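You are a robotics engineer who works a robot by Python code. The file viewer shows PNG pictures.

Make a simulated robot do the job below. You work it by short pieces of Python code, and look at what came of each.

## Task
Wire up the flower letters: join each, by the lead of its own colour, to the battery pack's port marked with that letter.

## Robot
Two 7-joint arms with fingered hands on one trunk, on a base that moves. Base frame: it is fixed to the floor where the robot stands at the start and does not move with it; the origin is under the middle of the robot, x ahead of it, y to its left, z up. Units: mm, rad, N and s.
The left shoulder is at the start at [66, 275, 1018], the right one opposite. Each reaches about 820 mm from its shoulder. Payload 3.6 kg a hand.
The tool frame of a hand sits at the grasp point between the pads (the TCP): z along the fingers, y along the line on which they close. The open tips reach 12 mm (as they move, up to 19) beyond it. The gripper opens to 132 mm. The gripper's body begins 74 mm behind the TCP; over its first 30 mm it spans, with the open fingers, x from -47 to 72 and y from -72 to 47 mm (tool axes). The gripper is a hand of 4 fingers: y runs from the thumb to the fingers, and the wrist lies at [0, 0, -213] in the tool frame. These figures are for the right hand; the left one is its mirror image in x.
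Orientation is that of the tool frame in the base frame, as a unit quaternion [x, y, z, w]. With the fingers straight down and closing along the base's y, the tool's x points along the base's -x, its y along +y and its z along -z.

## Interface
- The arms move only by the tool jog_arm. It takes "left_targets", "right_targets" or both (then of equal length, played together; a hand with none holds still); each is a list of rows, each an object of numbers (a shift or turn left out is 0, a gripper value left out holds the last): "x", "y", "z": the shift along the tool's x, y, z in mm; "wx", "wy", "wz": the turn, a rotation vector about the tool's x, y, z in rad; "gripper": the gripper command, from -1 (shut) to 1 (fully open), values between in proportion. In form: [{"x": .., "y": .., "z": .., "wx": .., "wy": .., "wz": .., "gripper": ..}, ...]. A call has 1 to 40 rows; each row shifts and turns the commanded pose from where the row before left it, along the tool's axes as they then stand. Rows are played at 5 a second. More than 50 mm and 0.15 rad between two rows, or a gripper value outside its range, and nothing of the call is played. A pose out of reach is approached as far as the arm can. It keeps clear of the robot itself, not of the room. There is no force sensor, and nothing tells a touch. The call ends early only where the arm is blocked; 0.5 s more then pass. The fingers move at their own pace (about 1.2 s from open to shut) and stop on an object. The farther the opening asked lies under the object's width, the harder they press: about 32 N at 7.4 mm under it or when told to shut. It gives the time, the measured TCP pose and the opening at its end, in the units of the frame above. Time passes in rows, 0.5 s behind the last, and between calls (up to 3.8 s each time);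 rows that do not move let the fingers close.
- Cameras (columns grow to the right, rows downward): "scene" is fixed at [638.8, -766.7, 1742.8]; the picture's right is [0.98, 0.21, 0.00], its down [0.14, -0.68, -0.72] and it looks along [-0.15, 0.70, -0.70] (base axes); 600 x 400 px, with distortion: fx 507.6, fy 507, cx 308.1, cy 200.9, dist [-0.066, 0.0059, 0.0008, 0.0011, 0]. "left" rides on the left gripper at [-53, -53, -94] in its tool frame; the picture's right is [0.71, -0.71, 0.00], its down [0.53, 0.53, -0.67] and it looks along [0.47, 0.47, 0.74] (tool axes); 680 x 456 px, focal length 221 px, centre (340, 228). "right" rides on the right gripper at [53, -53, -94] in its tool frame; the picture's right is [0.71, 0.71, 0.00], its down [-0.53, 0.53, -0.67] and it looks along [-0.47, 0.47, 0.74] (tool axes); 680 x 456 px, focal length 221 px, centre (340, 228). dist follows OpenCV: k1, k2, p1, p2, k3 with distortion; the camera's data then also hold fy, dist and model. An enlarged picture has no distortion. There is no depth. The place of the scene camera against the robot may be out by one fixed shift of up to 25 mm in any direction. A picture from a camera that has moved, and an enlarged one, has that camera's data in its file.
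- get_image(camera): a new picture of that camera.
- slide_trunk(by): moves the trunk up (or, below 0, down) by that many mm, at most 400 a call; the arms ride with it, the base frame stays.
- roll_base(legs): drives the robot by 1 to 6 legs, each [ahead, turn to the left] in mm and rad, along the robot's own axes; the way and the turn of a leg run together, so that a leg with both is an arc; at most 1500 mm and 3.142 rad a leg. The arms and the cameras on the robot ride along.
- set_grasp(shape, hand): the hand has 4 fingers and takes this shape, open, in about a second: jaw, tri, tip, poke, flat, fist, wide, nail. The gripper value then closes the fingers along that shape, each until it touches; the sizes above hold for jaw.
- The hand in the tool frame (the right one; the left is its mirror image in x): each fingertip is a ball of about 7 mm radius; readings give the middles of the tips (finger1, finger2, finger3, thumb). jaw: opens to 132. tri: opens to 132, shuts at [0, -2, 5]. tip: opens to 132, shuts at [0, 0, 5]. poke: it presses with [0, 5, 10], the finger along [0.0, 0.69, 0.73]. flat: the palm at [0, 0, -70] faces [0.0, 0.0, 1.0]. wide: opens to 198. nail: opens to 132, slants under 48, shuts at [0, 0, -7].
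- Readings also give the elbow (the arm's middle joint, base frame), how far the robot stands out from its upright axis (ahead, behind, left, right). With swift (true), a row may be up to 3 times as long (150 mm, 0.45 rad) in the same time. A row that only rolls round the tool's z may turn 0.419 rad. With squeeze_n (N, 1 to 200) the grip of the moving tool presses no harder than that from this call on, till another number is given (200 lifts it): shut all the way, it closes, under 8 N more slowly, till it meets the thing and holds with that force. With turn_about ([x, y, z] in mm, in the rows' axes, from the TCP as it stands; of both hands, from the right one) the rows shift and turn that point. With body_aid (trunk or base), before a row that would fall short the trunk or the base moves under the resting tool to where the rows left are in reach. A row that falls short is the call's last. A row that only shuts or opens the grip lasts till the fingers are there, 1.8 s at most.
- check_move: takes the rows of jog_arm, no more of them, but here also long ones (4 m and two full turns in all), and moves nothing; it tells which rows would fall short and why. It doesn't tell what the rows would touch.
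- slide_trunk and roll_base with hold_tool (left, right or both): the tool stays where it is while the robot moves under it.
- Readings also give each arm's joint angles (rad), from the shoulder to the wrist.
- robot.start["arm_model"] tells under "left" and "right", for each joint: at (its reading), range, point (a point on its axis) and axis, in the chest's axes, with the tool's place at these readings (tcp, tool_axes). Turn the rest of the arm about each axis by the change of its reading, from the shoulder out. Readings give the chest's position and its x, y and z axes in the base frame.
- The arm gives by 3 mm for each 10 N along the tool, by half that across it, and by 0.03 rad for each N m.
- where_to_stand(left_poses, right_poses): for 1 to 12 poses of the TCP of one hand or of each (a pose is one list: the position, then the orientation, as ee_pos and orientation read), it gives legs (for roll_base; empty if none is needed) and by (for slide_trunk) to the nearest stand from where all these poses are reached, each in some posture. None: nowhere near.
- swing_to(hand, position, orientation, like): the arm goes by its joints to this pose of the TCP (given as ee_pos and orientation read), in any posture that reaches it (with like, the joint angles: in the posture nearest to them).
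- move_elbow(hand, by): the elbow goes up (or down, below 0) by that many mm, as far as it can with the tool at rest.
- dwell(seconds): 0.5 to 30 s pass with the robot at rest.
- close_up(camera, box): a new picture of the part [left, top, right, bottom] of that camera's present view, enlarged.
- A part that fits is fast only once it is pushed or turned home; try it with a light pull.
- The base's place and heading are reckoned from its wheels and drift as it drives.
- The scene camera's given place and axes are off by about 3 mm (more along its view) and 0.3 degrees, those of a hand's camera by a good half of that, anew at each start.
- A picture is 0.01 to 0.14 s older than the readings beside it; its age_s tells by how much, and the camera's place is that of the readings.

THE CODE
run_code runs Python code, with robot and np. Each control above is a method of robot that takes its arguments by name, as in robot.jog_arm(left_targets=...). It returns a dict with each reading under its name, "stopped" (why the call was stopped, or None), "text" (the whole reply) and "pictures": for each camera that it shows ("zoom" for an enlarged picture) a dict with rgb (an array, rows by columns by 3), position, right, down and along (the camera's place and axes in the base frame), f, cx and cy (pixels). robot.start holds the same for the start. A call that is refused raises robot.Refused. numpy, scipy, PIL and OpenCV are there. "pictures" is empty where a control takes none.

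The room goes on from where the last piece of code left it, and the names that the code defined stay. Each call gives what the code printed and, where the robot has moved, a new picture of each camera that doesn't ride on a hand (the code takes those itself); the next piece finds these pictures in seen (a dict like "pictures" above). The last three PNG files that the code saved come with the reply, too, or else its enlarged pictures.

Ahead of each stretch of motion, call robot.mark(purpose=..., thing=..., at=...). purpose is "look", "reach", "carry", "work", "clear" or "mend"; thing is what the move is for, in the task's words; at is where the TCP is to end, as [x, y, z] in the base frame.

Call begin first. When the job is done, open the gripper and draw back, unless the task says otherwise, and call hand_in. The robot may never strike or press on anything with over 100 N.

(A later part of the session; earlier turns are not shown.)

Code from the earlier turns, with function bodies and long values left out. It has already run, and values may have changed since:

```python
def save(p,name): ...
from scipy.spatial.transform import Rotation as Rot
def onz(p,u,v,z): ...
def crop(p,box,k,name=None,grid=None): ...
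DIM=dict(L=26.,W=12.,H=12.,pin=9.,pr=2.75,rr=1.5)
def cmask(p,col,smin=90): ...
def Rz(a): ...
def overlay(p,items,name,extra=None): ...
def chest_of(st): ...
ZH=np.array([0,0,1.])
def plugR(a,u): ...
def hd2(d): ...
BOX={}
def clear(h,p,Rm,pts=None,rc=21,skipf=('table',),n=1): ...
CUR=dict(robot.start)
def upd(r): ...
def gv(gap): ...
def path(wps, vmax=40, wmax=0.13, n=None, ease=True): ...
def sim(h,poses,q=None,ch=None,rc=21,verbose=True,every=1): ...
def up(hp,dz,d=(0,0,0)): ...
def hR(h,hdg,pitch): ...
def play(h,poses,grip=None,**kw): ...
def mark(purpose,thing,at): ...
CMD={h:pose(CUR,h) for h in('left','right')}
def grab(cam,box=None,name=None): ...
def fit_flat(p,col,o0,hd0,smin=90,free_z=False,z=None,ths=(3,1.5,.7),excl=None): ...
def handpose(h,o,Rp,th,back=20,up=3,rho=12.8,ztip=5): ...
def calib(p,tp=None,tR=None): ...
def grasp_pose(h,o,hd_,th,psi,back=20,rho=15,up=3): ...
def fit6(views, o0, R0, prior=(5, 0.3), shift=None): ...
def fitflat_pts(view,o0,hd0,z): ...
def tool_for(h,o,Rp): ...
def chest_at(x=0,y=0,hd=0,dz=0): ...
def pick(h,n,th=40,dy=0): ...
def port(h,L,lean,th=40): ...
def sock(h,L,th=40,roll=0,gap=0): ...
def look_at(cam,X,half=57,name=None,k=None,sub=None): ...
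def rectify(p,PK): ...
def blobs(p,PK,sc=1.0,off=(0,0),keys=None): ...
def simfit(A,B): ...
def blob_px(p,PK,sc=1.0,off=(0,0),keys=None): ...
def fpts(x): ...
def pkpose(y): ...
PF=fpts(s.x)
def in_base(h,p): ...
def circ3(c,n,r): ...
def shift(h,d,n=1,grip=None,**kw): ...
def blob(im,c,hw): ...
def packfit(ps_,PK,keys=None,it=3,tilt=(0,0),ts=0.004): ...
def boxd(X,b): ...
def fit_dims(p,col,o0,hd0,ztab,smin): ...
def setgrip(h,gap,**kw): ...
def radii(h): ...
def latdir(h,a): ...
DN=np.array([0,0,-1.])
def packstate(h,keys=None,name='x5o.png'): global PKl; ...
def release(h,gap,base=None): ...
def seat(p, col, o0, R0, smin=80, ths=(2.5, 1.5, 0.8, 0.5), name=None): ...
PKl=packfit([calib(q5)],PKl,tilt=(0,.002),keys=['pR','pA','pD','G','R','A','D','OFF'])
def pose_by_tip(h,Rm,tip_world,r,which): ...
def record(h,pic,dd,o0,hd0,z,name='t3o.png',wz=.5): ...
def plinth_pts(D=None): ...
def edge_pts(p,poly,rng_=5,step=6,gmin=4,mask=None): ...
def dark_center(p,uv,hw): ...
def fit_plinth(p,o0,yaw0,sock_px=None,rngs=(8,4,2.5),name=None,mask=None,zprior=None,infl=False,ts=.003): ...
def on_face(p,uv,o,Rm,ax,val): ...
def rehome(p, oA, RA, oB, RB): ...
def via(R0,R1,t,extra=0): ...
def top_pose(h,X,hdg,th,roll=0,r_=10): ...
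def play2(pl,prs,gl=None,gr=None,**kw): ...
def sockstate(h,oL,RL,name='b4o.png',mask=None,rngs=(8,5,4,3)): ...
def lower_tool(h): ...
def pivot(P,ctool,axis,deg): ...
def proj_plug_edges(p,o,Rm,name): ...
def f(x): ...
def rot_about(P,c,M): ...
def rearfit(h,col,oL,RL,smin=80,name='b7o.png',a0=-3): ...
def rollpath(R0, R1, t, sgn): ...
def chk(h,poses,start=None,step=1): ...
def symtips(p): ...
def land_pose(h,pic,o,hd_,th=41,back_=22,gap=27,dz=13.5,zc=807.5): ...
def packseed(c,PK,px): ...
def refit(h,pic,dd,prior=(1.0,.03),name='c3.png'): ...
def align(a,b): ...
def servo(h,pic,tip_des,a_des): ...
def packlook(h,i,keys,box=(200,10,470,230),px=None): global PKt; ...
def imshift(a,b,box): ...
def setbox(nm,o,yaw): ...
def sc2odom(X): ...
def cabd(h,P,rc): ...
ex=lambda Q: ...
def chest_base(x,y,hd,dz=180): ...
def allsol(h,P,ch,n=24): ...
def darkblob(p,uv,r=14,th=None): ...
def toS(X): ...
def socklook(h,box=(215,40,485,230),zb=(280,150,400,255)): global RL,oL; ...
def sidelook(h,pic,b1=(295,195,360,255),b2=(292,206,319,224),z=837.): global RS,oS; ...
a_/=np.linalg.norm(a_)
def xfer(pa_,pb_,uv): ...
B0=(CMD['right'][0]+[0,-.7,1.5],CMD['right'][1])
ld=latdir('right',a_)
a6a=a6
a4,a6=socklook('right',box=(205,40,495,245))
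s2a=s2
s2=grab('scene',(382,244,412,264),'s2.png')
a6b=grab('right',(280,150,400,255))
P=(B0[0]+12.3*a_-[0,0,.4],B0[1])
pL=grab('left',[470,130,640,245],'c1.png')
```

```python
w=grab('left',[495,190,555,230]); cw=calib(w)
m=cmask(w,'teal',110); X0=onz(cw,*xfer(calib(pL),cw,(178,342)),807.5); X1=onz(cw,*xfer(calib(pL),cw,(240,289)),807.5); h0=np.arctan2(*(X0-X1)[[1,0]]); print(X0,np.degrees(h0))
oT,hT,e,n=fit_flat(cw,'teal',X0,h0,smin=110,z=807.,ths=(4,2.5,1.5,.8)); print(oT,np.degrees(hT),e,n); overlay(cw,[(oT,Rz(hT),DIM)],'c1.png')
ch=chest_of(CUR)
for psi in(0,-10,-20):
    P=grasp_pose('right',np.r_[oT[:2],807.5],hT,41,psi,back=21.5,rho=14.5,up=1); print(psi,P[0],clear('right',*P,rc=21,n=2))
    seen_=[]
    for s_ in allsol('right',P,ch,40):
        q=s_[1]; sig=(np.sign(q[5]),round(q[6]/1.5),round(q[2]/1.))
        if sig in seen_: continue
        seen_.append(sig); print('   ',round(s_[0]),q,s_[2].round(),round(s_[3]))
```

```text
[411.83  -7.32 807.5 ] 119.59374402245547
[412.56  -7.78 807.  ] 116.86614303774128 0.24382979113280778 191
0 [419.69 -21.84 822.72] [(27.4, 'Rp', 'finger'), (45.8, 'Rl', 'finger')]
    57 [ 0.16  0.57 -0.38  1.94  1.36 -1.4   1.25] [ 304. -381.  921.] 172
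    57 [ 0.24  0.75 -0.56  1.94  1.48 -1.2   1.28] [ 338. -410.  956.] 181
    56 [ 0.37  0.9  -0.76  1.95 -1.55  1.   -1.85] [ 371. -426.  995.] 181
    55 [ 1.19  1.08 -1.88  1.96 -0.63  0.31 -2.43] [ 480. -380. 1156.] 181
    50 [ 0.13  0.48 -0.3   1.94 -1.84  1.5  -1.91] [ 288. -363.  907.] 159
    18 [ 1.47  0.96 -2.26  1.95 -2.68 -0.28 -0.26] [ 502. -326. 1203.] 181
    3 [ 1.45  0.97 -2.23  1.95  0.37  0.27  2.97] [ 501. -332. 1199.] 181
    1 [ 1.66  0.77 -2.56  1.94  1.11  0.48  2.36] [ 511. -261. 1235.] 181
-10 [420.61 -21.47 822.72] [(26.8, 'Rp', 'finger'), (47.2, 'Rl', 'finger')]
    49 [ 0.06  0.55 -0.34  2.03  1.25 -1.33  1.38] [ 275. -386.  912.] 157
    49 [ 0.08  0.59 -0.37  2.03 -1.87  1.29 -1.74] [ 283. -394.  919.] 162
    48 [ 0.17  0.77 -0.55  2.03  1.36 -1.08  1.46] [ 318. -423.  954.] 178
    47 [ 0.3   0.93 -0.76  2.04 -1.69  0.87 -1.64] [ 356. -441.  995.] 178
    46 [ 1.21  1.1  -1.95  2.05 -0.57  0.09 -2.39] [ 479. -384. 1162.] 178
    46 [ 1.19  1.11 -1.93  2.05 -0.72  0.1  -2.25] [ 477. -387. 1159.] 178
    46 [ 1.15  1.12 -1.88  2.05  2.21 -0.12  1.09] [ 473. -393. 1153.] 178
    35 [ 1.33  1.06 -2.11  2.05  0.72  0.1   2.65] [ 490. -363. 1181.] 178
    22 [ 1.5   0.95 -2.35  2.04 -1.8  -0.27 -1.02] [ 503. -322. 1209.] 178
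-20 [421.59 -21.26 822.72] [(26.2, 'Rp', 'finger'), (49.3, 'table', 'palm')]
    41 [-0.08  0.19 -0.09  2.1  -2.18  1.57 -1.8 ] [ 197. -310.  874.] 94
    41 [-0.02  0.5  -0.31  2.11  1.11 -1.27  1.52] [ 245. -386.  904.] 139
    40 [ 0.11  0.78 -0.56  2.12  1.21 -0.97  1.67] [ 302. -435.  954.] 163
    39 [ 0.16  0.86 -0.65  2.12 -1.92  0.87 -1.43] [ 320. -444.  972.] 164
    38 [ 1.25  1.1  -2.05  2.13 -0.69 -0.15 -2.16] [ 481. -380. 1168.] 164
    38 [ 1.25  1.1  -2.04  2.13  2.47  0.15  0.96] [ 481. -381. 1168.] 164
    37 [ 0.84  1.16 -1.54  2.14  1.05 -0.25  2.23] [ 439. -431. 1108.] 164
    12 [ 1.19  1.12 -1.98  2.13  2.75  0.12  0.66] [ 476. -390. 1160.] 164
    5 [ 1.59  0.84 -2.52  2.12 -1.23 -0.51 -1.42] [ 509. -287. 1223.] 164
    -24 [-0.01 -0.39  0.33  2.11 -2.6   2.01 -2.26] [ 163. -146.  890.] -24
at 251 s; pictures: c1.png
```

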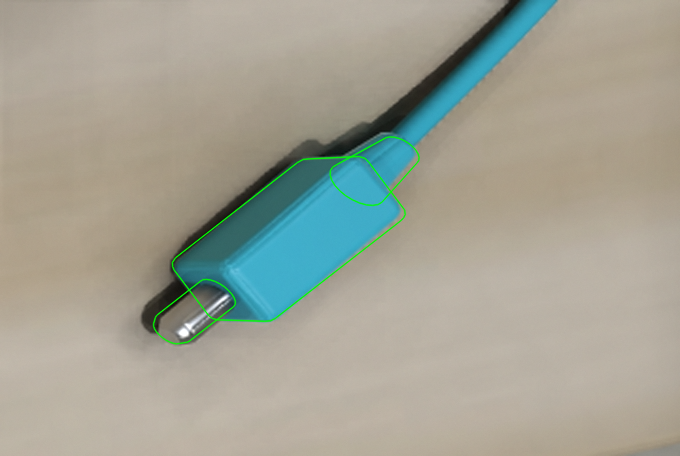

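```python
BOX['plugAs']=(np.array([672,-5.5,838.5]),np.eye(3),np.array([17,7,7.])); BOX['plugR']=(np.array([648,231,866.]),np.eye(3),np.array([7,7,25.]))
portA=np.array([657.8,201.7,841.]); C0=CMD['right']; zt=C0[1][:,2]
oT=np.r_[oT[:2],807.5]
for psi,thm in((0,41),(0,33),(-6,41),(-6,33)):
    Pk=grasp_pose('right',oT,hT,41,psi,back=21.5,rho=14.5,up=1); Hv=up(Pk,20)
    W=[C0,(C0[0]-22*zt+[0,0,3],C0[1]),(np.array([595,-45,895.]),via(C0[1],hR('right',60,thm),.4)),(np.array([505,-62,890.]),hR('right',70,thm)),(np.array([440,-42,866.]),hR('right',103,(thm+41)/2)),Hv]
    pr=path(W); q_,w_=sim('right',pr[2:],rc=23,verbose=False); print(psi,thm,len(pr),q_,w_)
    Hp=handpose('right',portA+[0,0,25],plugR([0,0,-1],hd2(-102)),41,back=20,up=3,rho=9.5)
    def rp(t): return rollpath(Pk[1],Hp[1],t,1)[0]
    W2=[Pk,up(Pk,28),(np.array([500,-65,890.]),rp((.3,.08))),(np.array([590,-30,915.]),rp((.6,.22))),(np.array([622,60,930.]),rp((.8,.5))),(np.array([638,150,928.]),rp((1,.9))),Hp]
    p2_=path(W2); print('  ',len(p2_),np.degrees(rollpath(Pk[1],Hp[1],1,1)[1]),[clear('right',*P,rc=14)[0] for P in p2_]); chk('right',pr+[Pk]); chk('right',pr+[Pk]+p2_,step=2)
```

```text
0 41 20 [ 1.12  1.14 -1.73  2.01 -0.89  0.38 -2.16] (29.3, 'Rp', 'finger')
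   32 208.08107638004347 [33.0, 39.3, 46.9, 57.5, 58.7, 52.2, 45.7, 48.7, 53.5, 47.3, 42.9, 36.1, 32.9, 26.5, 19.6, 12.9, 6.5, 1.2, -1.9, -1.7, 2.1, 7.7, 14.3, 21.8, 29.8, 36.3, 40.4, 45.5, 49.8, 29.1, 17.7, 12.9]
every row is in reach
right fingertips at the last pose, as now bent (base frame): [[427.0, -6.0, 833.0], [438.0, -22.0, 807.0], [407.0, -38.0, 807.0], [396.0, -17.0, 834.0]]
every row is in reach
right fingertips at the last pose, as now bent (base frame): [[638.0, 182.0, 873.0], [641.0, 208.0, 893.0], [675.0, 200.0, 893.0], [670.0, 174.0, 870.0]]
0 33 20 [ 1.64  0.89 -2.44  2.   -2.28 -0.37 -0.57] (29.3, 'Rp', 'finger')
   32 208.08107638004347 [33.0, 39.3, 46.9, 57.5, 58.7, 52.2, 45.7, 48.7, 53.5, 47.3, 42.9, 36.1, 32.9, 26.5, 19.6, 12.9, 6.5, 1.2, -1.9, -1.7, 2.1, 7.7, 14.3, 21.8, 29.8, 36.3, 40.4, 45.5, 49.8, 29.1, 17.7, 12.9]
every row is in reach
right fingertips at the last pose, as now bent (base frame): [[427.0, -6.0, 834.0], [438.0, -22.0, 808.0], [407.0, -38.0, 808.0], [396.0, -17.0, 834.0]]
every row is in reach
right fingertips at the last pose, as now bent (base frame): [[638.0, 182.0, 873.0], [641.0, 208.0, 893.0], [675.0, 200.0, 893.0], [670.0, 174.0, 870.0]]
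-6 41 19 [ 1.17  1.15 -1.82  2.07 -0.92  0.23 -2.07] (27.7, 'Rp', 'finger')
   31 203.61699743825056 [32.4, 39.1, 48.3, 59.8, 59.8, 49.2, 45.9, 51.1, 50.3, 44.3, 38.9, 33.0, 29.6, 22.4, 15.6, 9.0, 3.2, -0.4, -0.7, 2.6, 8.0, 14.4, 21.8, 29.7, 36.0, 40.1, 45.2, 49.6, 29.7, 17.9, 12.9]
every row is in reach
right fingertips at the last pose, as now bent (base frame): [[429.0, -6.0, 833.0], [439.0, -24.0, 808.0], [406.0, -36.0, 808.0], [398.0, -15.0, 834.0]]
every row is in reach
right fingertips at the last pose, as now bent (base frame): [[638.0, 182.0, 873.0], [641.0, 208.0, 893.0], [675.0, 200.0, 893.0], [670.0, 174.0, 870.0]]
-6 33 19 [ 1.56  0.98 -2.34  2.06 -2.14 -0.25 -0.7 ] (27.7, 'Rp', 'finger')
   31 203.61699743825056 [32.4, 39.1, 48.3, 59.8, 59.8, 49.2, 45.9, 51.1, 50.3, 44.3, 38.9, 33.0, 29.6, 22.4, 15.6, 9.0, 3.2, -0.4, -0.7, 2.6, 8.0, 14.4, 21.8, 29.7, 36.0, 40.1, 45.2, 49.6, 29.7, 17.9, 12.9]
every row is in reach
right fingertips at the last pose, as now bent (base frame): [[429.0, -6.0, 833.0], [439.0, -24.0, 807.0], [406.0, -36.0, 807.0], [398.0, -15.0, 834.0]]
every row is in reach
right fingertips at the last pose, as now bent (base frame): [[638.0, 182.0, 873.0], [641.0, 208.0, 893.0], [675.0, 200.0, 893.0], [670.0, 174.0, 870.0]]
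at 251 s; pictures: scene
```

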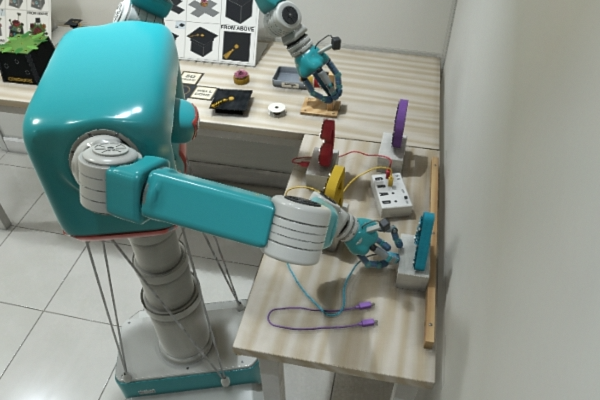

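```python
Pk=grasp_pose('right',oT,hT,41,0,back=21.5,rho=14.5,up=1); Hv=up(Pk,20)
W=[C0,(C0[0]-22*zt+[0,0,3],C0[1]),(np.array([595,-45,895.]),via(C0[1],hR('right',60,41),.4)),(np.array([505,-62,890.]),hR('right',70,41)),(np.array([440,-42,866.]),hR('right',103,41)),Hv]
pr=path(W); print([clear('right',*P,rc=24)[0] for P in pr])
play('right',pr[:3]); g4=grab('right',None,'c1.png')
mark('reach','free plug of the teal lead',Pk[0])
play('right',pr[3:],gv(30),squeeze_n=19)
g4=grab('right',None,'c2.png'); p2=grab('right',[280,165,400,270]); c=calib(p2)
oY,hY,e,n=fit_flat(c,'teal',oT,hT,smin=100,z=807.,ths=(5,3,1.5,.7)); print(oY,np.degrees(hY),e,n)
overlay(c,[(oY,Rz(hY),DIM)],'c3.png')
```

```text
[2.1, 23.7, 30.5, 31.9, 36.8, 41.5, 42.9, 40.7, 39.3, 42.9, 47.7, 52.3, 56.3, 56.2, 51.5, 46.7, 40.0, 33.2, 29.2, 28.8]
3 rows; off [-2.49 -1.15  1.2 ] rot mrad [ 3.5  -0.13  2.21]
stopped: None t 252.0
right [620.4, -30.6, 887.7] [0.833, -0.341, 0.323, -0.291] gap 37.3 
  tips [[26.4, -0.7, 4.3], [-0.1, 24.5, 4.7], [-24.6, -0.1, 4.5], [0.2, -24.7, 5.4]] 
  q [1.471, 0.92, -1.969, 2.086, 0.23, -1.168, -1.494] elbow [503.9, -307.9, 1203.0]
chest [69.9, 3.1, 1181.2] [0.9412, 0.3373, -0.0197] [64.4, 2.1, 0.342]
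17 rows; off [-1.39 -2.46 -0.02] rot mrad [ 2.98  2.3  -3.5 ]
stopped: None t 255.6
right [418.3, -24.3, 842.7] [0.737, 0.532, 0.066, -0.411] gap 30.1 
  tips [[21.8, 0.4, 6.8], [0.0, 20.5, 5.2], [-21.9, 0.4, 4.7], [0.6, -22.0, 5.9]] 
  q [1.154, 1.147, -1.77, 2.028, -0.841, 0.358, -2.203] elbow [471.7, -398.3, 1158.1]
chest [69.9, 2.9, 1181.2] [0.9412, 0.3373, -0.0198] [64.3, 2.1, 0.342]
[412.06  -6.28 807.  ] 119.47083527246114 0.1259807407335969 188
at 256 s; pictures: scene, c1.png, c2.png, c3.png
```

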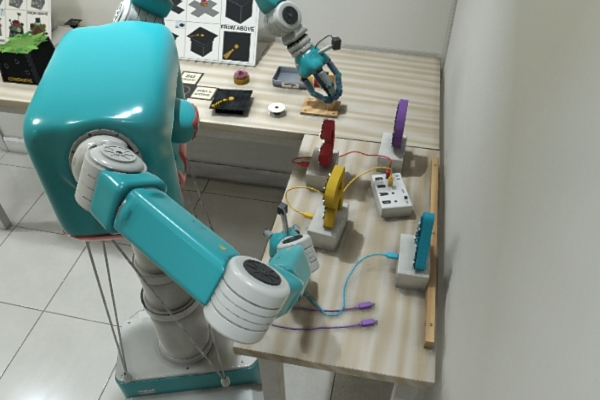

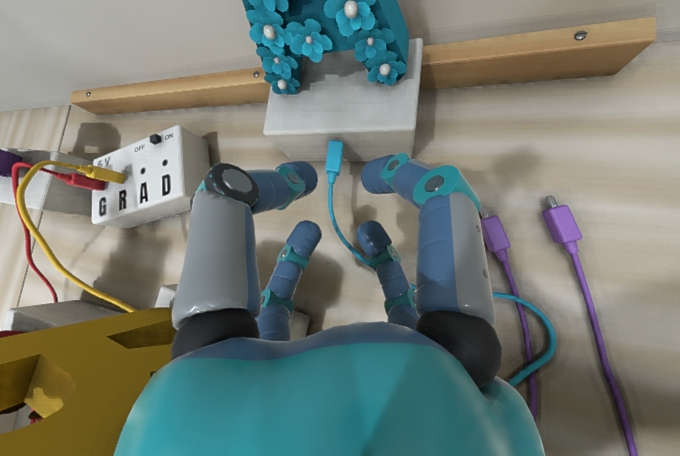

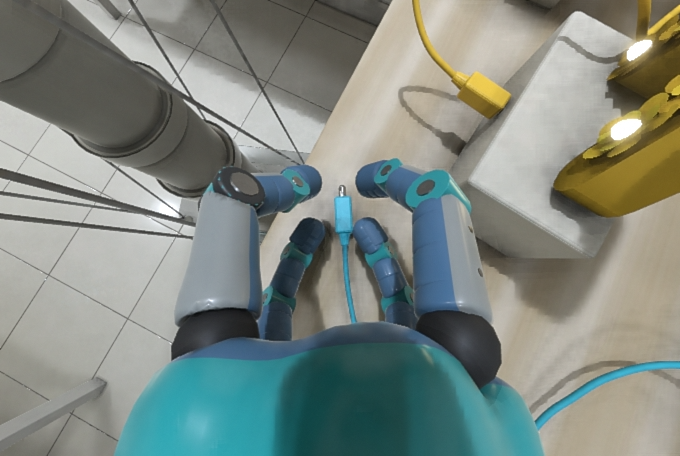

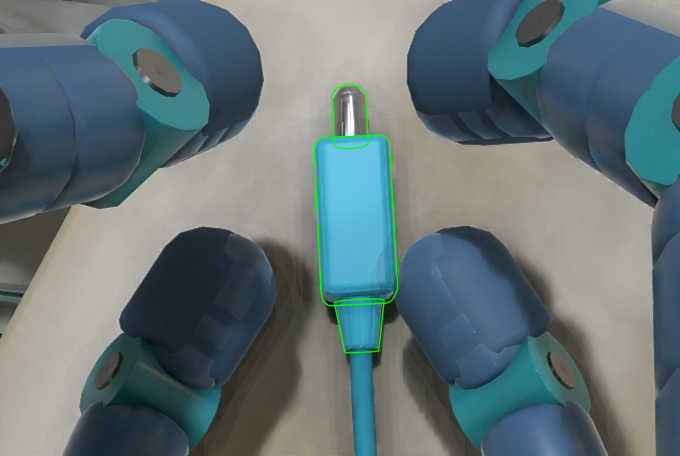

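```python
Pl=land_pose('right',p2,oY,hY,back_=22,dz=12.9); print(Pl[0],CMD['right'][0])
play('right',[(np.r_[Pl[0][:2],Pl[0][2]+11],Pl[1]),(np.r_[Pl[0][:2],Pl[0][2]+4],Pl[1]),Pl],gv(26.5))
p3=grab('right',[280,155,400,260]); c=calib(p3)
o3,h3,e,n=fit_flat(c,'teal',oY,hY,smin=100,z=806.5); print(o3,np.degrees(h3),e,n)
print('tips in plug frame',(np.array([p3['tp']+p3['tR']@t for t in p3['tips']])-o3)@Rz(h3))
overlay(c,[(o3,Rz(h3),DIM)],'c3.png')
```

```text
[421.45 -17.98 820.4 ] [419.69 -21.84 842.72]
3 rows; off [-0.35 -1.82  4.  ] rot mrad [ 2.77  3.74 -2.66]
stopped: None t 256.7
right [421.1, -19.8, 824.4] [0.725, 0.549, 0.056, -0.413] gap 25.5 
  tips [[19.0, 0.3, 5.3], [-0.1, 21.5, 6.3], [-11.2, 0.4, 1.0], [-0.2, -20.1, 4.8]] 
  q [1.094, 1.093, -1.724, 1.943, -0.829, 0.421, -2.271] elbow [474.4, -390.8, 1136.3]
chest [69.1, 2.9, 1181.3] [0.9412, 0.3373, -0.019] [64.3, 2.1, 0.342]
[413.77  -5.03 806.5 ] 119.13496837662184 0.1487785001451041 183
tips in plug frame [[ -3.78 -12.83  24.43]
 [-21.62 -14.33   2.19]
 [-21.09   8.42  11.05]
 [ -3.69  15.17  25.45]]
at 257 s; pictures: scene, c3.png
```

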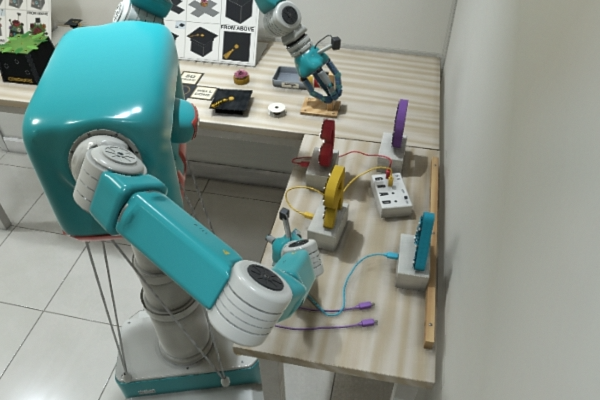

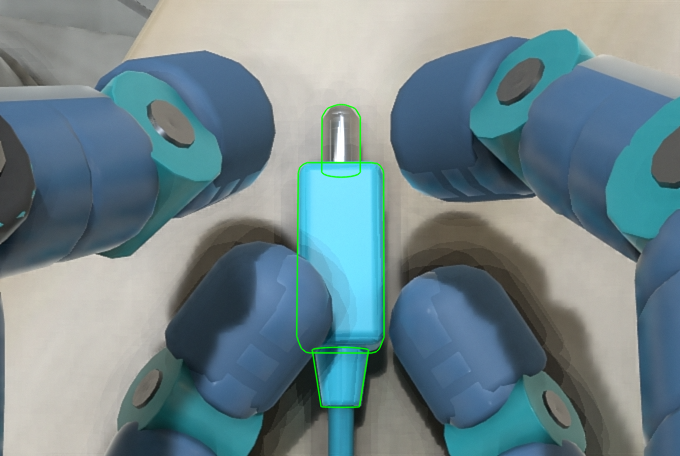

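```python
mark('mend','free plug of the teal lead: fingertip landed on its edge',Pl[0])
lf=Rz(h3)[:,1]; Pl2=(Pl[0]+1.0*lf-.5*Rz(h3)[:,0]+[0,0,1.0],Pl[1])
play('right',[up(Pl2,5),up(Pl2,10),up(Pl2,10)],[None,gv(30),None]); print(radii('right'))
p3=grab('right',[280,155,400,260]); c=calib(p3)
o3,h3,e,n=fit_flat(c,'teal',o3,h3,smin=100,z=806.5); print(o3,np.degrees(h3),e,n)
print('tips in plug frame',(np.array([p3['tp']+p3['tR']@t for t in p3['tips']])-o3)@Rz(h3))
overlay(c,[(o3,Rz(h3),DIM)],'c3.png')
```

```text
3 rows; off [-0.72 -1.29  0.9 ] rot mrad [ 2.77  3.74 -2.66]
stopped: None t 257.8
right [420.1, -20.2, 832.3] [0.725, 0.549, 0.056, -0.413] gap 29.7 
  tips [[22.3, 0.5, 4.7], [0.4, 22.0, 5.3], [-22.9, -0.6, 6.0], [0.3, -22.0, 4.3]] 
  q [1.115, 1.107, -1.733, 1.969, -0.838, 0.414, -2.246] elbow [477.1, -391.5, 1145.2]
chest [69.8, 3.0, 1181.2] [0.9412, 0.3373, -0.0197] [64.3, 2.1, 0.342]
[22.3, 22.0, 22.9, 22.0]
[412.45  -5.36 806.5 ] 120.24192759645595 0.10127370945466331 207
tips in plug frame [[ -3.31 -15.49  34.38]
 [-22.88 -14.85  10.74]
 [-22.15  17.6    9.97]
 [ -2.88  15.97  34.97]]
at 258 s; pictures: scene, c3.png
```

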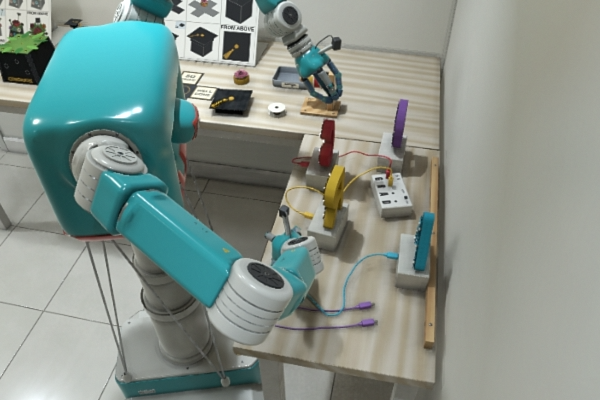

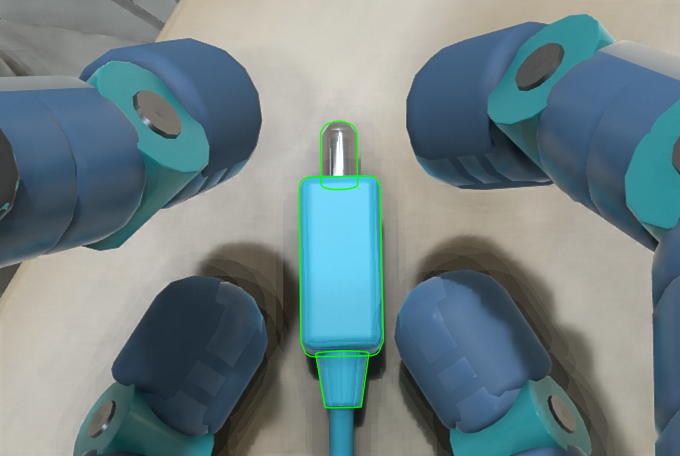

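```python
Pl3=(Pl2[0]-.5*lf+[0,0,-1.0],Pl2[1]); mark('reach','free plug of the teal lead',Pl3[0])
play('right',[up(Pl3,4),Pl3]); print(radii('right'))
p3=grab('right',[280,155,400,260]); c=calib(p3)
o3,h3,e,n=fit_flat(c,'teal',o3,h3,smin=100,z=806.5); print(o3,np.degrees(h3),e,n)
TP=(np.array([p3['tp']+p3['tR']@t for t in p3['tips']])-o3)@Rz(h3); print('tips in plug frame',TP)
overlay(c,[(o3,Rz(h3),DIM)],'c1.png')
if min(radii('right'))>18.5 and -24<TP[1:3,0].mean()<-19.5:
    play('right',[CMD['right']],gv(5),squeeze_n=19); print(radii('right'))
    g2=grab('right',[280,155,400,260],'c2.png'); g1=crop(g2,(250,70,430,430),3,'c3.png')
```

```text
2 rows; off [0.25 0.46 2.7 ] rot mrad [ 1.67  5.19 -1.83]
stopped: None t 258.5
right [421.5, -18.2, 823.1] [0.725, 0.549, 0.055, -0.413] gap 29.8 
  tips [[22.3, 0.5, 4.7], [-0.2, 21.1, 4.8], [-21.4, -0.2, 5.4], [0.3, -22.0, 4.3]] 
  q [1.089, 1.087, -1.721, 1.937, -0.836, 0.419, -2.265] elbow [472.9, -390.7, 1135.5]
chest [69.7, 3.0, 1181.3] [0.9412, 0.3373, -0.0196] [64.3, 2.1, 0.342]
[22.3, 21.1, 21.4, 22.0]
[412.41  -4.37 806.5 ] 120.06156051978708 0.128843863133975 221
tips in plug frame [[ -3.09 -17.25  25.15]
 [-22.9  -15.58   2.  ]
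 [-22.03  14.46   1.78]
 [ -2.78  14.21  25.79]]
1 rows; off [-0.55  0.36  1.5 ] rot mrad [ 3.99  3.12 -4.93]
stopped: None t 263.7
right [420.7, -18.3, 821.9] [0.725, 0.548, 0.057, -0.413] gap 17.7 
  tips [[1.2, 0.6, -2.1], [0.4, 13.7, 4.3], [-13.0, -0.4, 3.9], [0.4, -7.0, 0.8]] 
  q [1.087, 1.086, -1.721, 1.936, -0.838, 0.417, -2.267] elbow [472.9, -390.7, 1135.5]
chest [69.9, 3.0, 1181.2] [0.9412, 0.3373, -0.0197] [64.3, 2.1, 0.342]
[1.3, 13.7, 13.0, 7.0]
at 264 s; pictures: scene, c1.png, c2.png, c3.png
```

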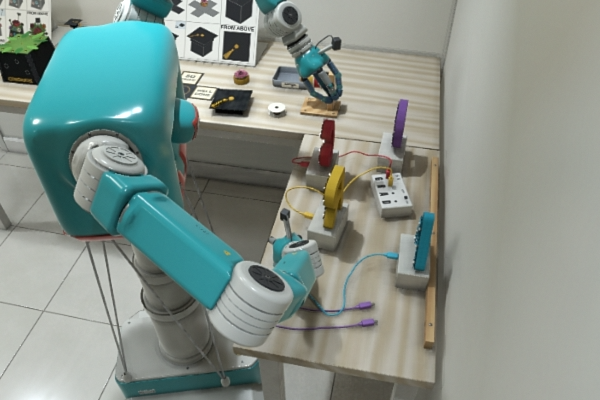

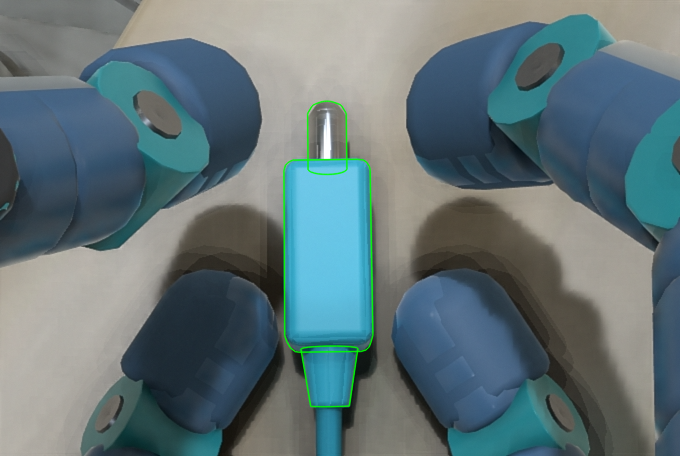

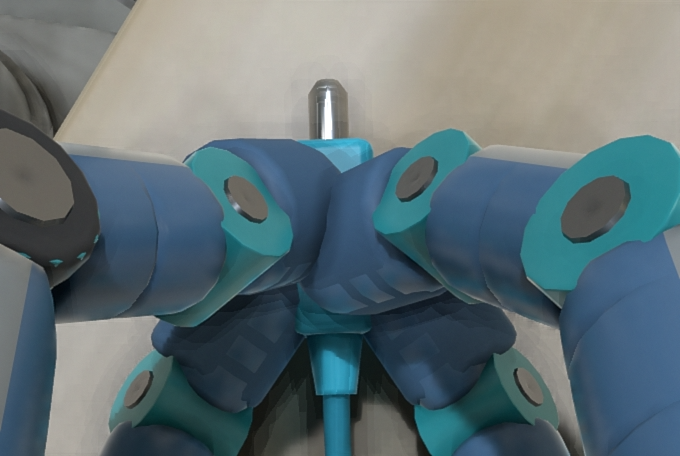

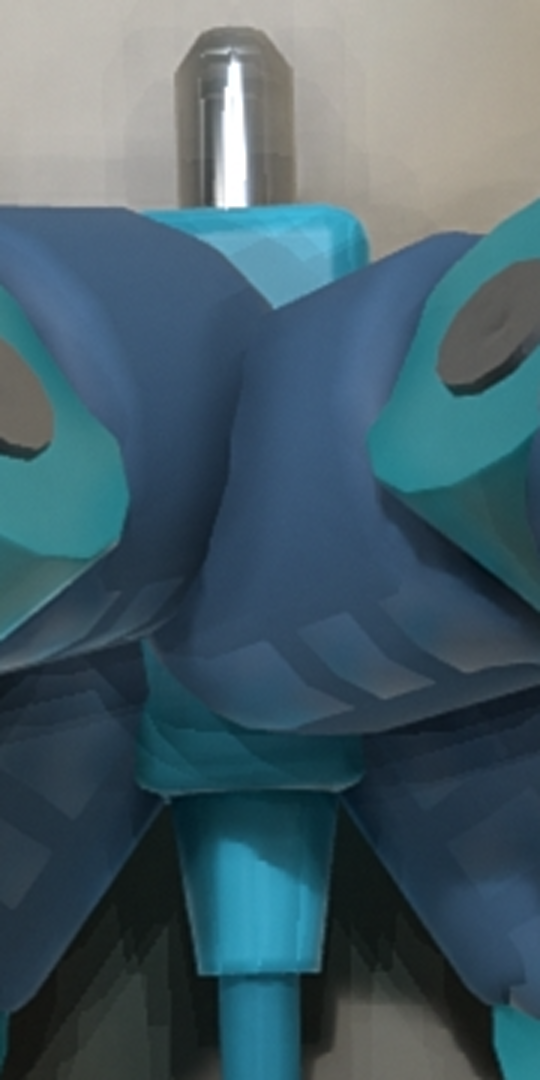

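```python
g2b=grab('right',[280,155,400,260]); print(imshift(g2,g2b,(300,70,360,160)),imshift(g2,g2b,(295,330,370,420)),imshift(g2,g2b,(380,120,480,230)))
g1=crop(g2b,(250,70,430,430),3)
dd={'pin':[(174,85),(177,150),(180,205),(292,80),(294,150),(296,200),(231,26)],'body':[(160,212),(240,207),(320,204),(369,250)],'cone':[(173,810),(185,890),(198,968),(337,810),(328,890),(321,966),(208,976),(312,974)]}
record('right',g1,dd,o3+2*Rz(h3)[:,0],h3,806.5,name='c3.png',wz=.8)
o5,R5,e,_=fit6([(calib(g1),dd)],o3+2*Rz(h3)[:,0],Rz(h3),prior=(20,.3)); print(o5,Rot.from_matrix(R5).as_euler('ZYX',degrees=True),e)
RpA=plugR([0,0,-1],hd2(-102)); Hp=tool_for('right',portA+[0,0,24],RpA); C0=CMD['right']
def rp(t): return rollpath(C0[1],Hp[1],t,1)[0]
W2=[C0,up(C0,30),(np.array([485,-70,895.]),rp((.3,.25))),(np.array([575,-55,920.]),rp((.6,.62))),(np.array([620,30,935.]),rp((.85,.9))),(np.array([640,130,925.]),rp((1,1))),Hp]
p2_=path(W2); print(len(p2_),[clear('right',*P,rc=14)[:2] for P in p2_]); chk('right',p2_)
```

```text
(0, 0, 1.0) (0, 0, 1.0) (0, 0, 1.0)
plane [410.95  -2.41 806.5 ] 120.89841650665903 0.26056851477413706
size  [411.32  -3.04 810.15] [120.93  -0.23  -0.36] 0.07391649223596505
[ 1.11 -2.16 21.82] tips in plug frame [[-19.41  -1.45  14.17]
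 [-21.23 -10.09   2.54]
 [-20.63   9.35   3.19]
 [-13.9    4.33  15.93]]
[411.35  -3.04 810.32] [120.88  -0.88  -3.73] 0.06748222392858215
34 [(29.3, 'Rp'), (37.8, 'Rp'), (42.4, 'Rp'), (47.2, 'Rl'), (50.5, 'Rl'), (56.2, 'Rl'), (63.6, 'Rl'), (69.9, 'Rl'), (67.2, 'Rl'), (64.1, 'Rl'), (61.5, 'Rl'), (59.1, 'Rl'), (57.7, 'Rl'), (58.6, 'Rl'), (61.3, 'Rl'), (62.3, 'Rl'), (59.2, 'Rl'), (56.5, 'Rl'), (56.0, 'Rl'), (57.3, 'Rl'), (59.0, 'Rl'), (61.3, 'Rl'), (55.9, 'Rl'), (49.0, 'Rl'), (44.0, 'Rl'), (37.5, 'Rl'), (38.7, 'Rl'), (44.2, 'Rl'), (48.4, 'Rl'), (49.8, 'Al'), (52.0, 'Rl'), (41.1, 'plugR'), (20.5, 'plugR'), (12.0, 'plugR')]
every row is in reach
right fingertips at the last pose, as now bent (base frame): [[652.0, 186.0, 885.0], [647.0, 200.0, 889.0], [666.0, 196.0, 888.0], [658.0, 184.0, 881.0]]
at 267 s; pictures: scene, c3.png
```

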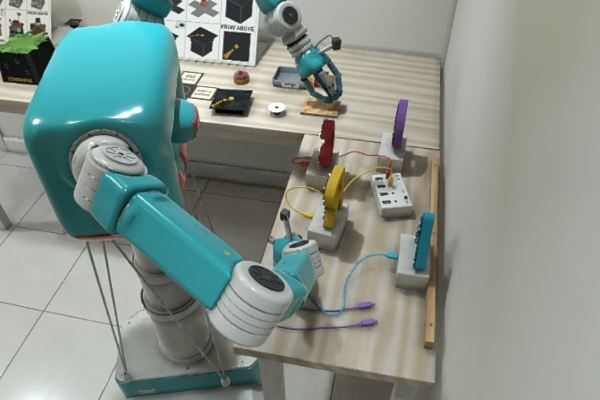

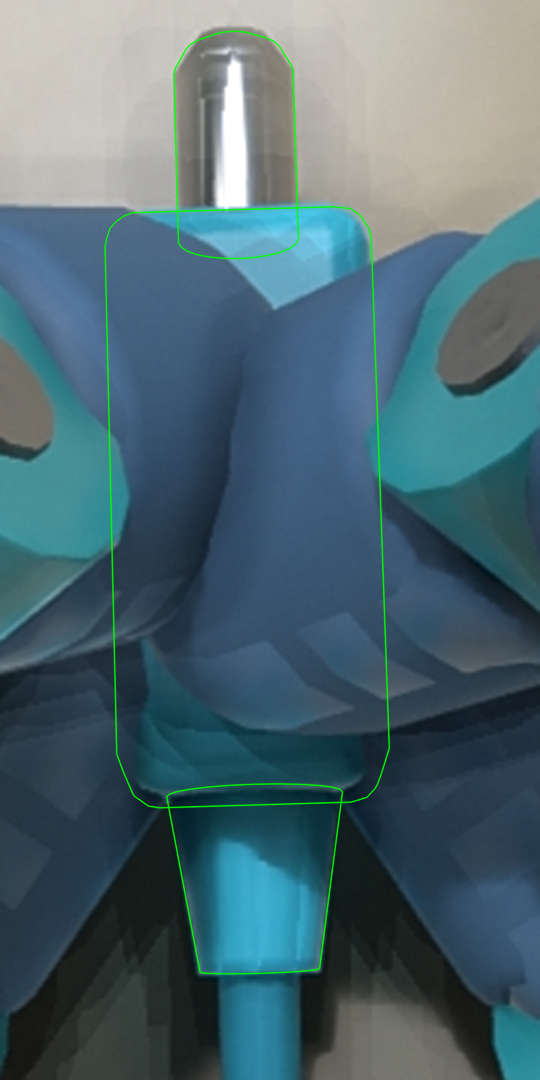

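```python
record('right',g1,dd,o3+2*Rz(h3)[:,0],h3,806.5,name='c3.png',wz=1.)
Hp=tool_for('right',portA+[0,0,24],RpA); W2[-1]=Hp; p2_=path(W2)
k1=int(np.argmin([np.linalg.norm(P[0]-[620,30,935]) for P in p2_]))+1
mark('carry','teal lead plug to port A',tool_for('right',portA,RpA)[0])
play('right',p2_[:k1])
g4=grab('right',None,'c2.png'); s=grab('scene',[250,170,440,345],'s1.png'); pL=grab('left',[300,0,680,255],'c1.png')
```

```text
plane [410.95  -2.41 806.5 ] 120.89841650665903 0.26056851477413706
size  [411.32  -3.04 810.15] [120.93  -0.23  -0.36] 0.07391649223596505
[ 1.43 -2.48 21.23] tips in plug frame [[-19.27  -1.45  13.44]
 [-21.08 -10.09   1.81]
 [-20.48   9.35   2.46]
 [-13.76   4.33  15.2 ]]
28 rows; off [-1.25 -0.95 -1.93] rot mrad [-0.21  0.29 -3.32]
stopped: None t 273.2
right [621.0, 36.7, 932.9] [-0.41, 0.842, 0.302, 0.177] gap 17.7 
  tips [[1.2, 0.6, -2.1], [0.3, 12.1, 4.2], [-13.0, -0.4, 3.9], [0.4, -7.0, 0.8]] 
  q [1.895, 0.853, -2.382, 1.669, 0.436, 0.271, 0.363] elbow [494.5, -268.1, 1307.4]
chest [70.5, 3.5, 1178.8] [0.9412, 0.3373, -0.0202] [64.3, 2.1, 0.342]
at 274 s; pictures: scene, c2.png, s1.png, c1.png
```

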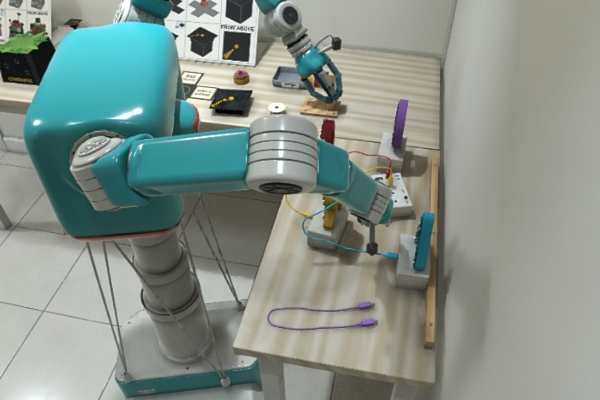

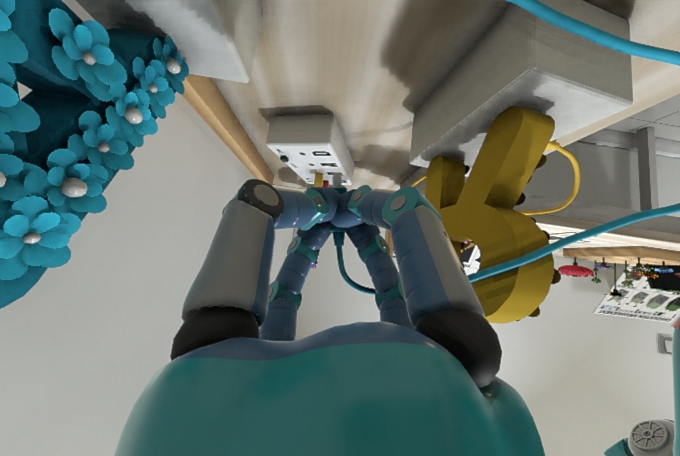

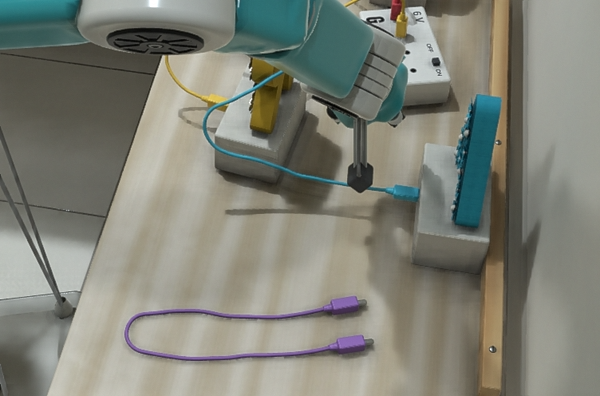

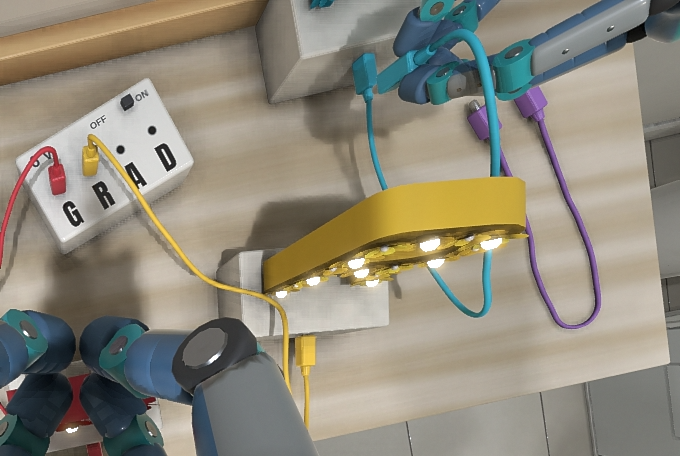

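```python
C0=CMD['right']
pc=path([C0,(np.array([648,85,925.]),via(C0[1],Hp[1],.7)),(np.array([655,150,912.]),Hp[1]),Hp],vmax=28); print([clear('right',*P,rc=14)[:2] for P in pc]); chk('right',pc)
k1=int(np.argmin([np.linalg.norm(P[0]-[653,125,918]) for P in pc]))+1
play('right',pc[:k1])
g4=grab('right',None,'c2.png'); s=grab('scene',[250,170,440,345],'s1.png'); pL=grab('left',[300,0,680,255],'c1.png')
```

```text
[(47.3, 'Al'), (39.9, 'Al'), (33.9, 'Al'), (32.6, 'Al'), (39.2, 'Al'), (46.0, 'Al'), (29.3, 'plugR'), (16.5, 'plugR'), (11.2, 'plugR')]
every row is in reach
right fingertips at the last pose, as now bent (base frame): [[653.0, 187.0, 885.0], [648.0, 200.0, 888.0], [667.0, 197.0, 888.0], [659.0, 185.0, 881.0]]
5 rows; off [-0.03 -1.07  0.44] rot mrad [ 3.65 -0.33  2.86]
stopped: None t 277.5
right [654.1, 129.6, 917.5] [-0.268, 0.898, 0.314, 0.155] gap 15.9 
  tips [[2.4, 0.9, -0.8], [0.4, 12.0, 5.1], [-13.8, -0.6, 4.9], [0.4, -7.0, 0.8]] 
  q [1.869, 0.524, -2.414, 1.34, 0.62, 0.298, 0.719] elbow [492.8, -166.9, 1280.9]
chest [70.5, 3.4, 1178.8] [0.9412, 0.3373, -0.0202] [64.3, 2.1, 0.342]
at 278 s; pictures: scene, c2.png, s1.png, c1.png
```

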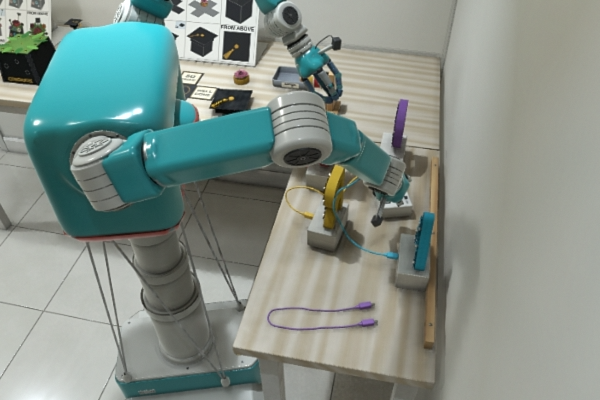

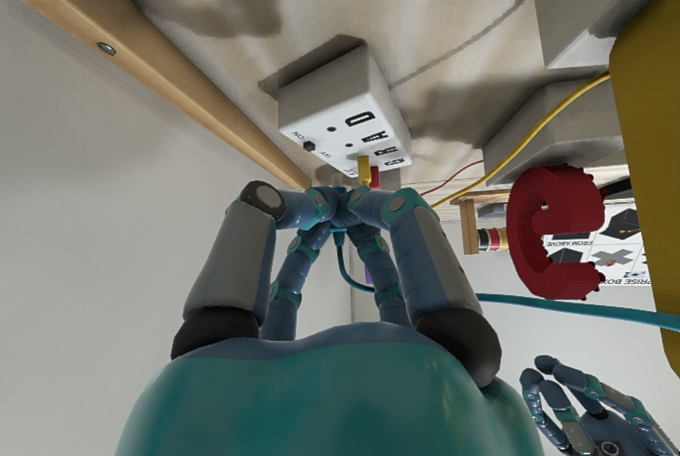

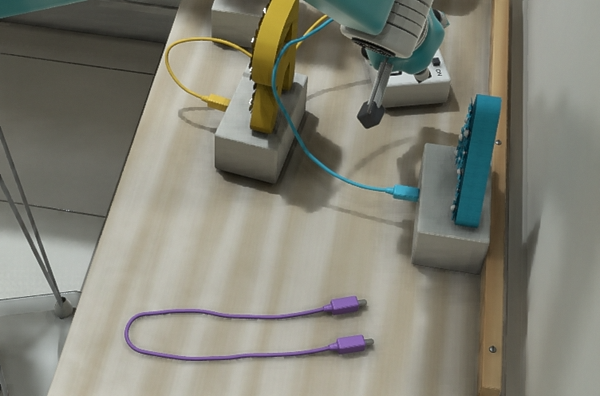

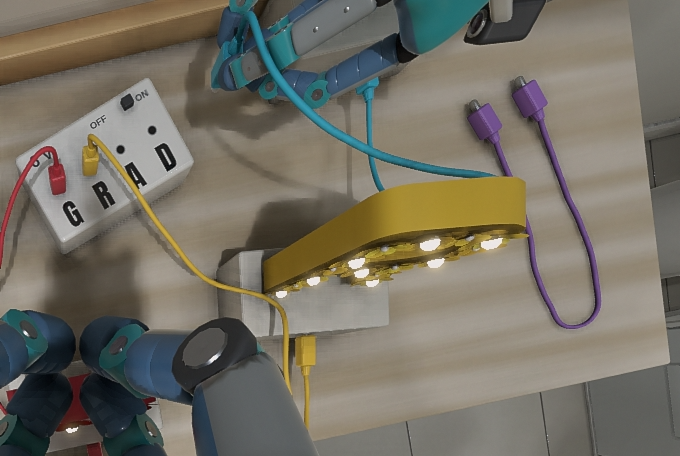

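```python
play('right',pc[k1:]); upd(robot.dwell(seconds=.5))
g3=grab('right',[280,155,400,260]); g5=crop(g3,(250,70,430,430),3,'c3.png')
v4=grab('right',[200,10,470,191]); cv=calib(v4)
PKt=(np.array([639.,259,840.]),PKl[1])
overlay(cv,[(*in_base('right',v4),DIM)],'x4.png',[circ3(PKt[0]+30*i*PKt[1][:,0]+[0,0,.4],ZH,3.3) for i in range(4)]+[circ3(PKt[0]+PKt[1]@PF[k],ZH,1) for k in['G','R','A','D','OFF']])
pL=grab('left',[300,20,460,140],'c1.png')
```

```text
4 rows; off [-1.55 -0.45  4.19] rot mrad [ 2.69 -5.34  3.31]
stopped: None t 282.1
right [653.6, 189.8, 887.1] [-0.263, 0.899, 0.313, 0.156] gap 14.8 
  tips [[2.4, 0.9, -0.8], [0.4, 12.0, 5.1], [-13.8, -0.6, 4.9], [0.5, -7.1, 2.1]] 
  q [1.789, 0.326, -2.41, 1.1, 0.557, 0.318, 0.883] elbow [484.8, -117.0, 1235.9]
chest [70.1, 2.0, 1177.4] [0.9412, 0.3372, -0.0206] [64.3, 2.1, 0.342]
at 283 s; pictures: scene, c3.png, x4.png, c1.png
```

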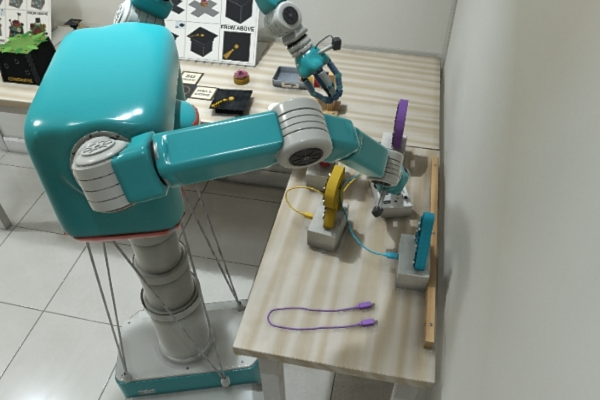

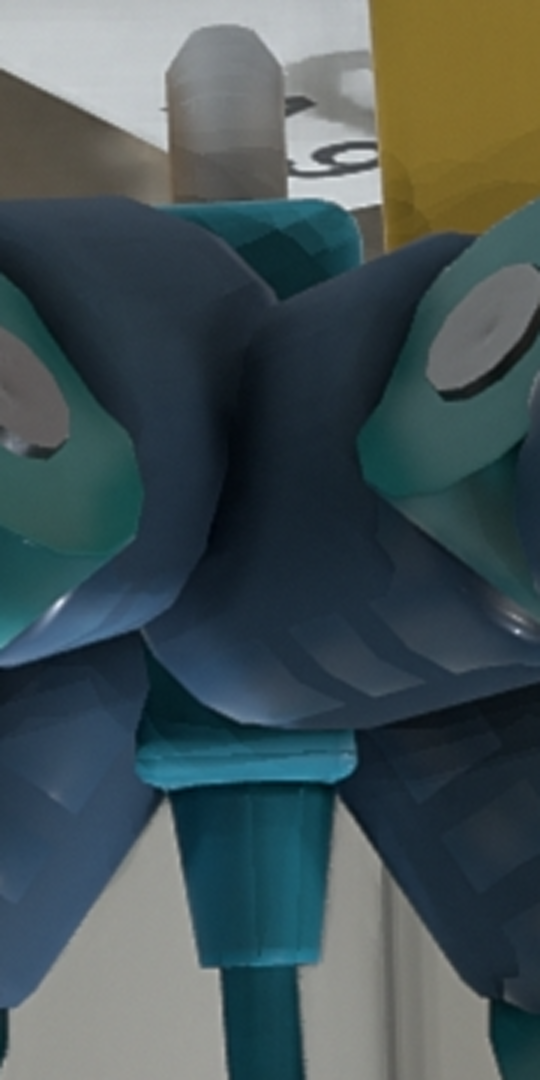

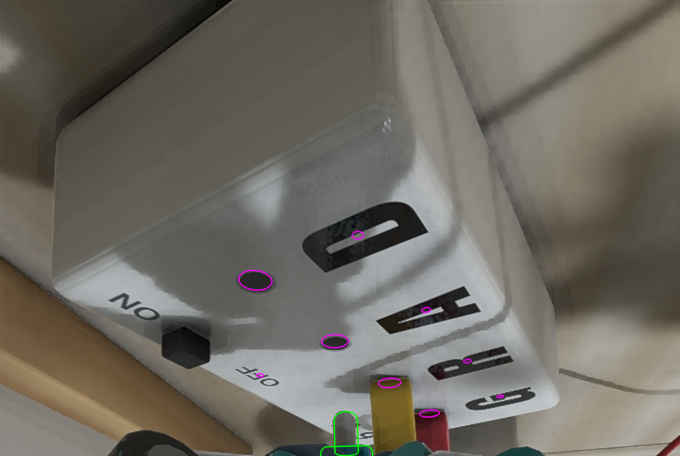

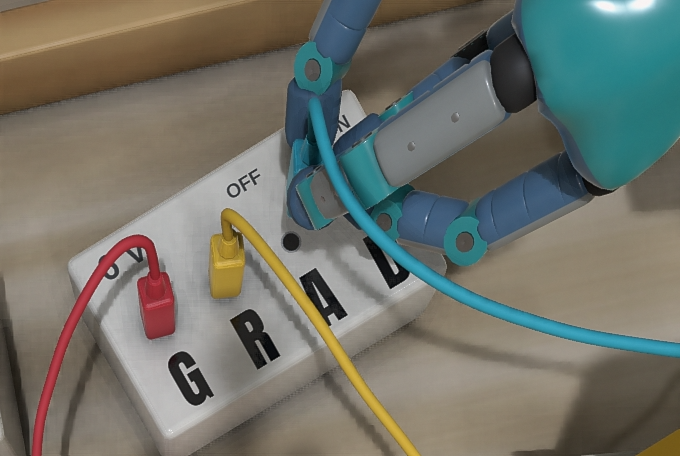

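```python
dd={'pin':[(166,85),(169,150),(172,198),(283,80),(286,150),(288,195),(223,24)],'body':[(170,206),(240,202),(315,199),(360,245)],'cone':[(172,805),(186,885),(200,960),(335,800),(328,885),(322,958),(210,968),(312,966)]}
refit('right',g5,dd,prior=(1.,.03),name='c3.png')
v4,pR,w4=packlook('right',2,['pA','pD','G','R','A','D'],box=(200,10,470,191))
T=servo('right',v4,pR+[0,0,3.6],DN); print(T[0]-CMD['right'][0])
play('right',path([CMD['right'],T],vmax=9,n=3,ease=False)); upd(robot.dwell(seconds=.6))
v4,pR,w4=packlook('right',2,['pA','pD','G','R','A','D'],box=(200,40,470,221))
```

```text
refit shift [ 0.37  0.06 -0.55] rot deg [-3.15 -0.21  0.68] res 0.07
packfit [['pA', 'pD', 'G', 'R', 'A', 'D']] cost 2.5 G [639.03, 258.31, 841.47] tilt [3.4 2.5]
tip - port [-1.45  0.6  17.91] axis [ 0.01 -0.   -1.  ] port [657.97 201.38 841.55] age 0.034
[  1.85  -0.7  -14.3 ]
3 rows; off [ 0.3  -1.55  1.79] rot mrad [-3.52  2.82  6.18]
stopped: None t 287.2
right [657.3, 188.0, 870.4] [-0.261, 0.901, 0.315, 0.145] gap 14.7 
  tips [[2.4, 0.9, -0.8], [0.4, 12.0, 5.1], [-13.8, -0.6, 4.9], [0.5, -7.1, 2.1]] 
  q [1.744, 0.307, -2.419, 1.035, 0.553, 0.36, 0.894] elbow [484.1, -113.2, 1220.3]
chest [70.4, 2.3, 1177.4] [0.9412, 0.3372, -0.0209] [64.3, 2.1, 0.342]
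packfit [[]] cost 0.0 G [639.03, 258.31, 841.47] tilt [0. 2.]
tip - port [ 1.44 -1.55  0.58] axis [-0.01 -0.01 -1.  ] port [657.97 201.38 841.59] age 0.017
at 288 s; pictures: scene, c3.png, x4.png, x5.png
```

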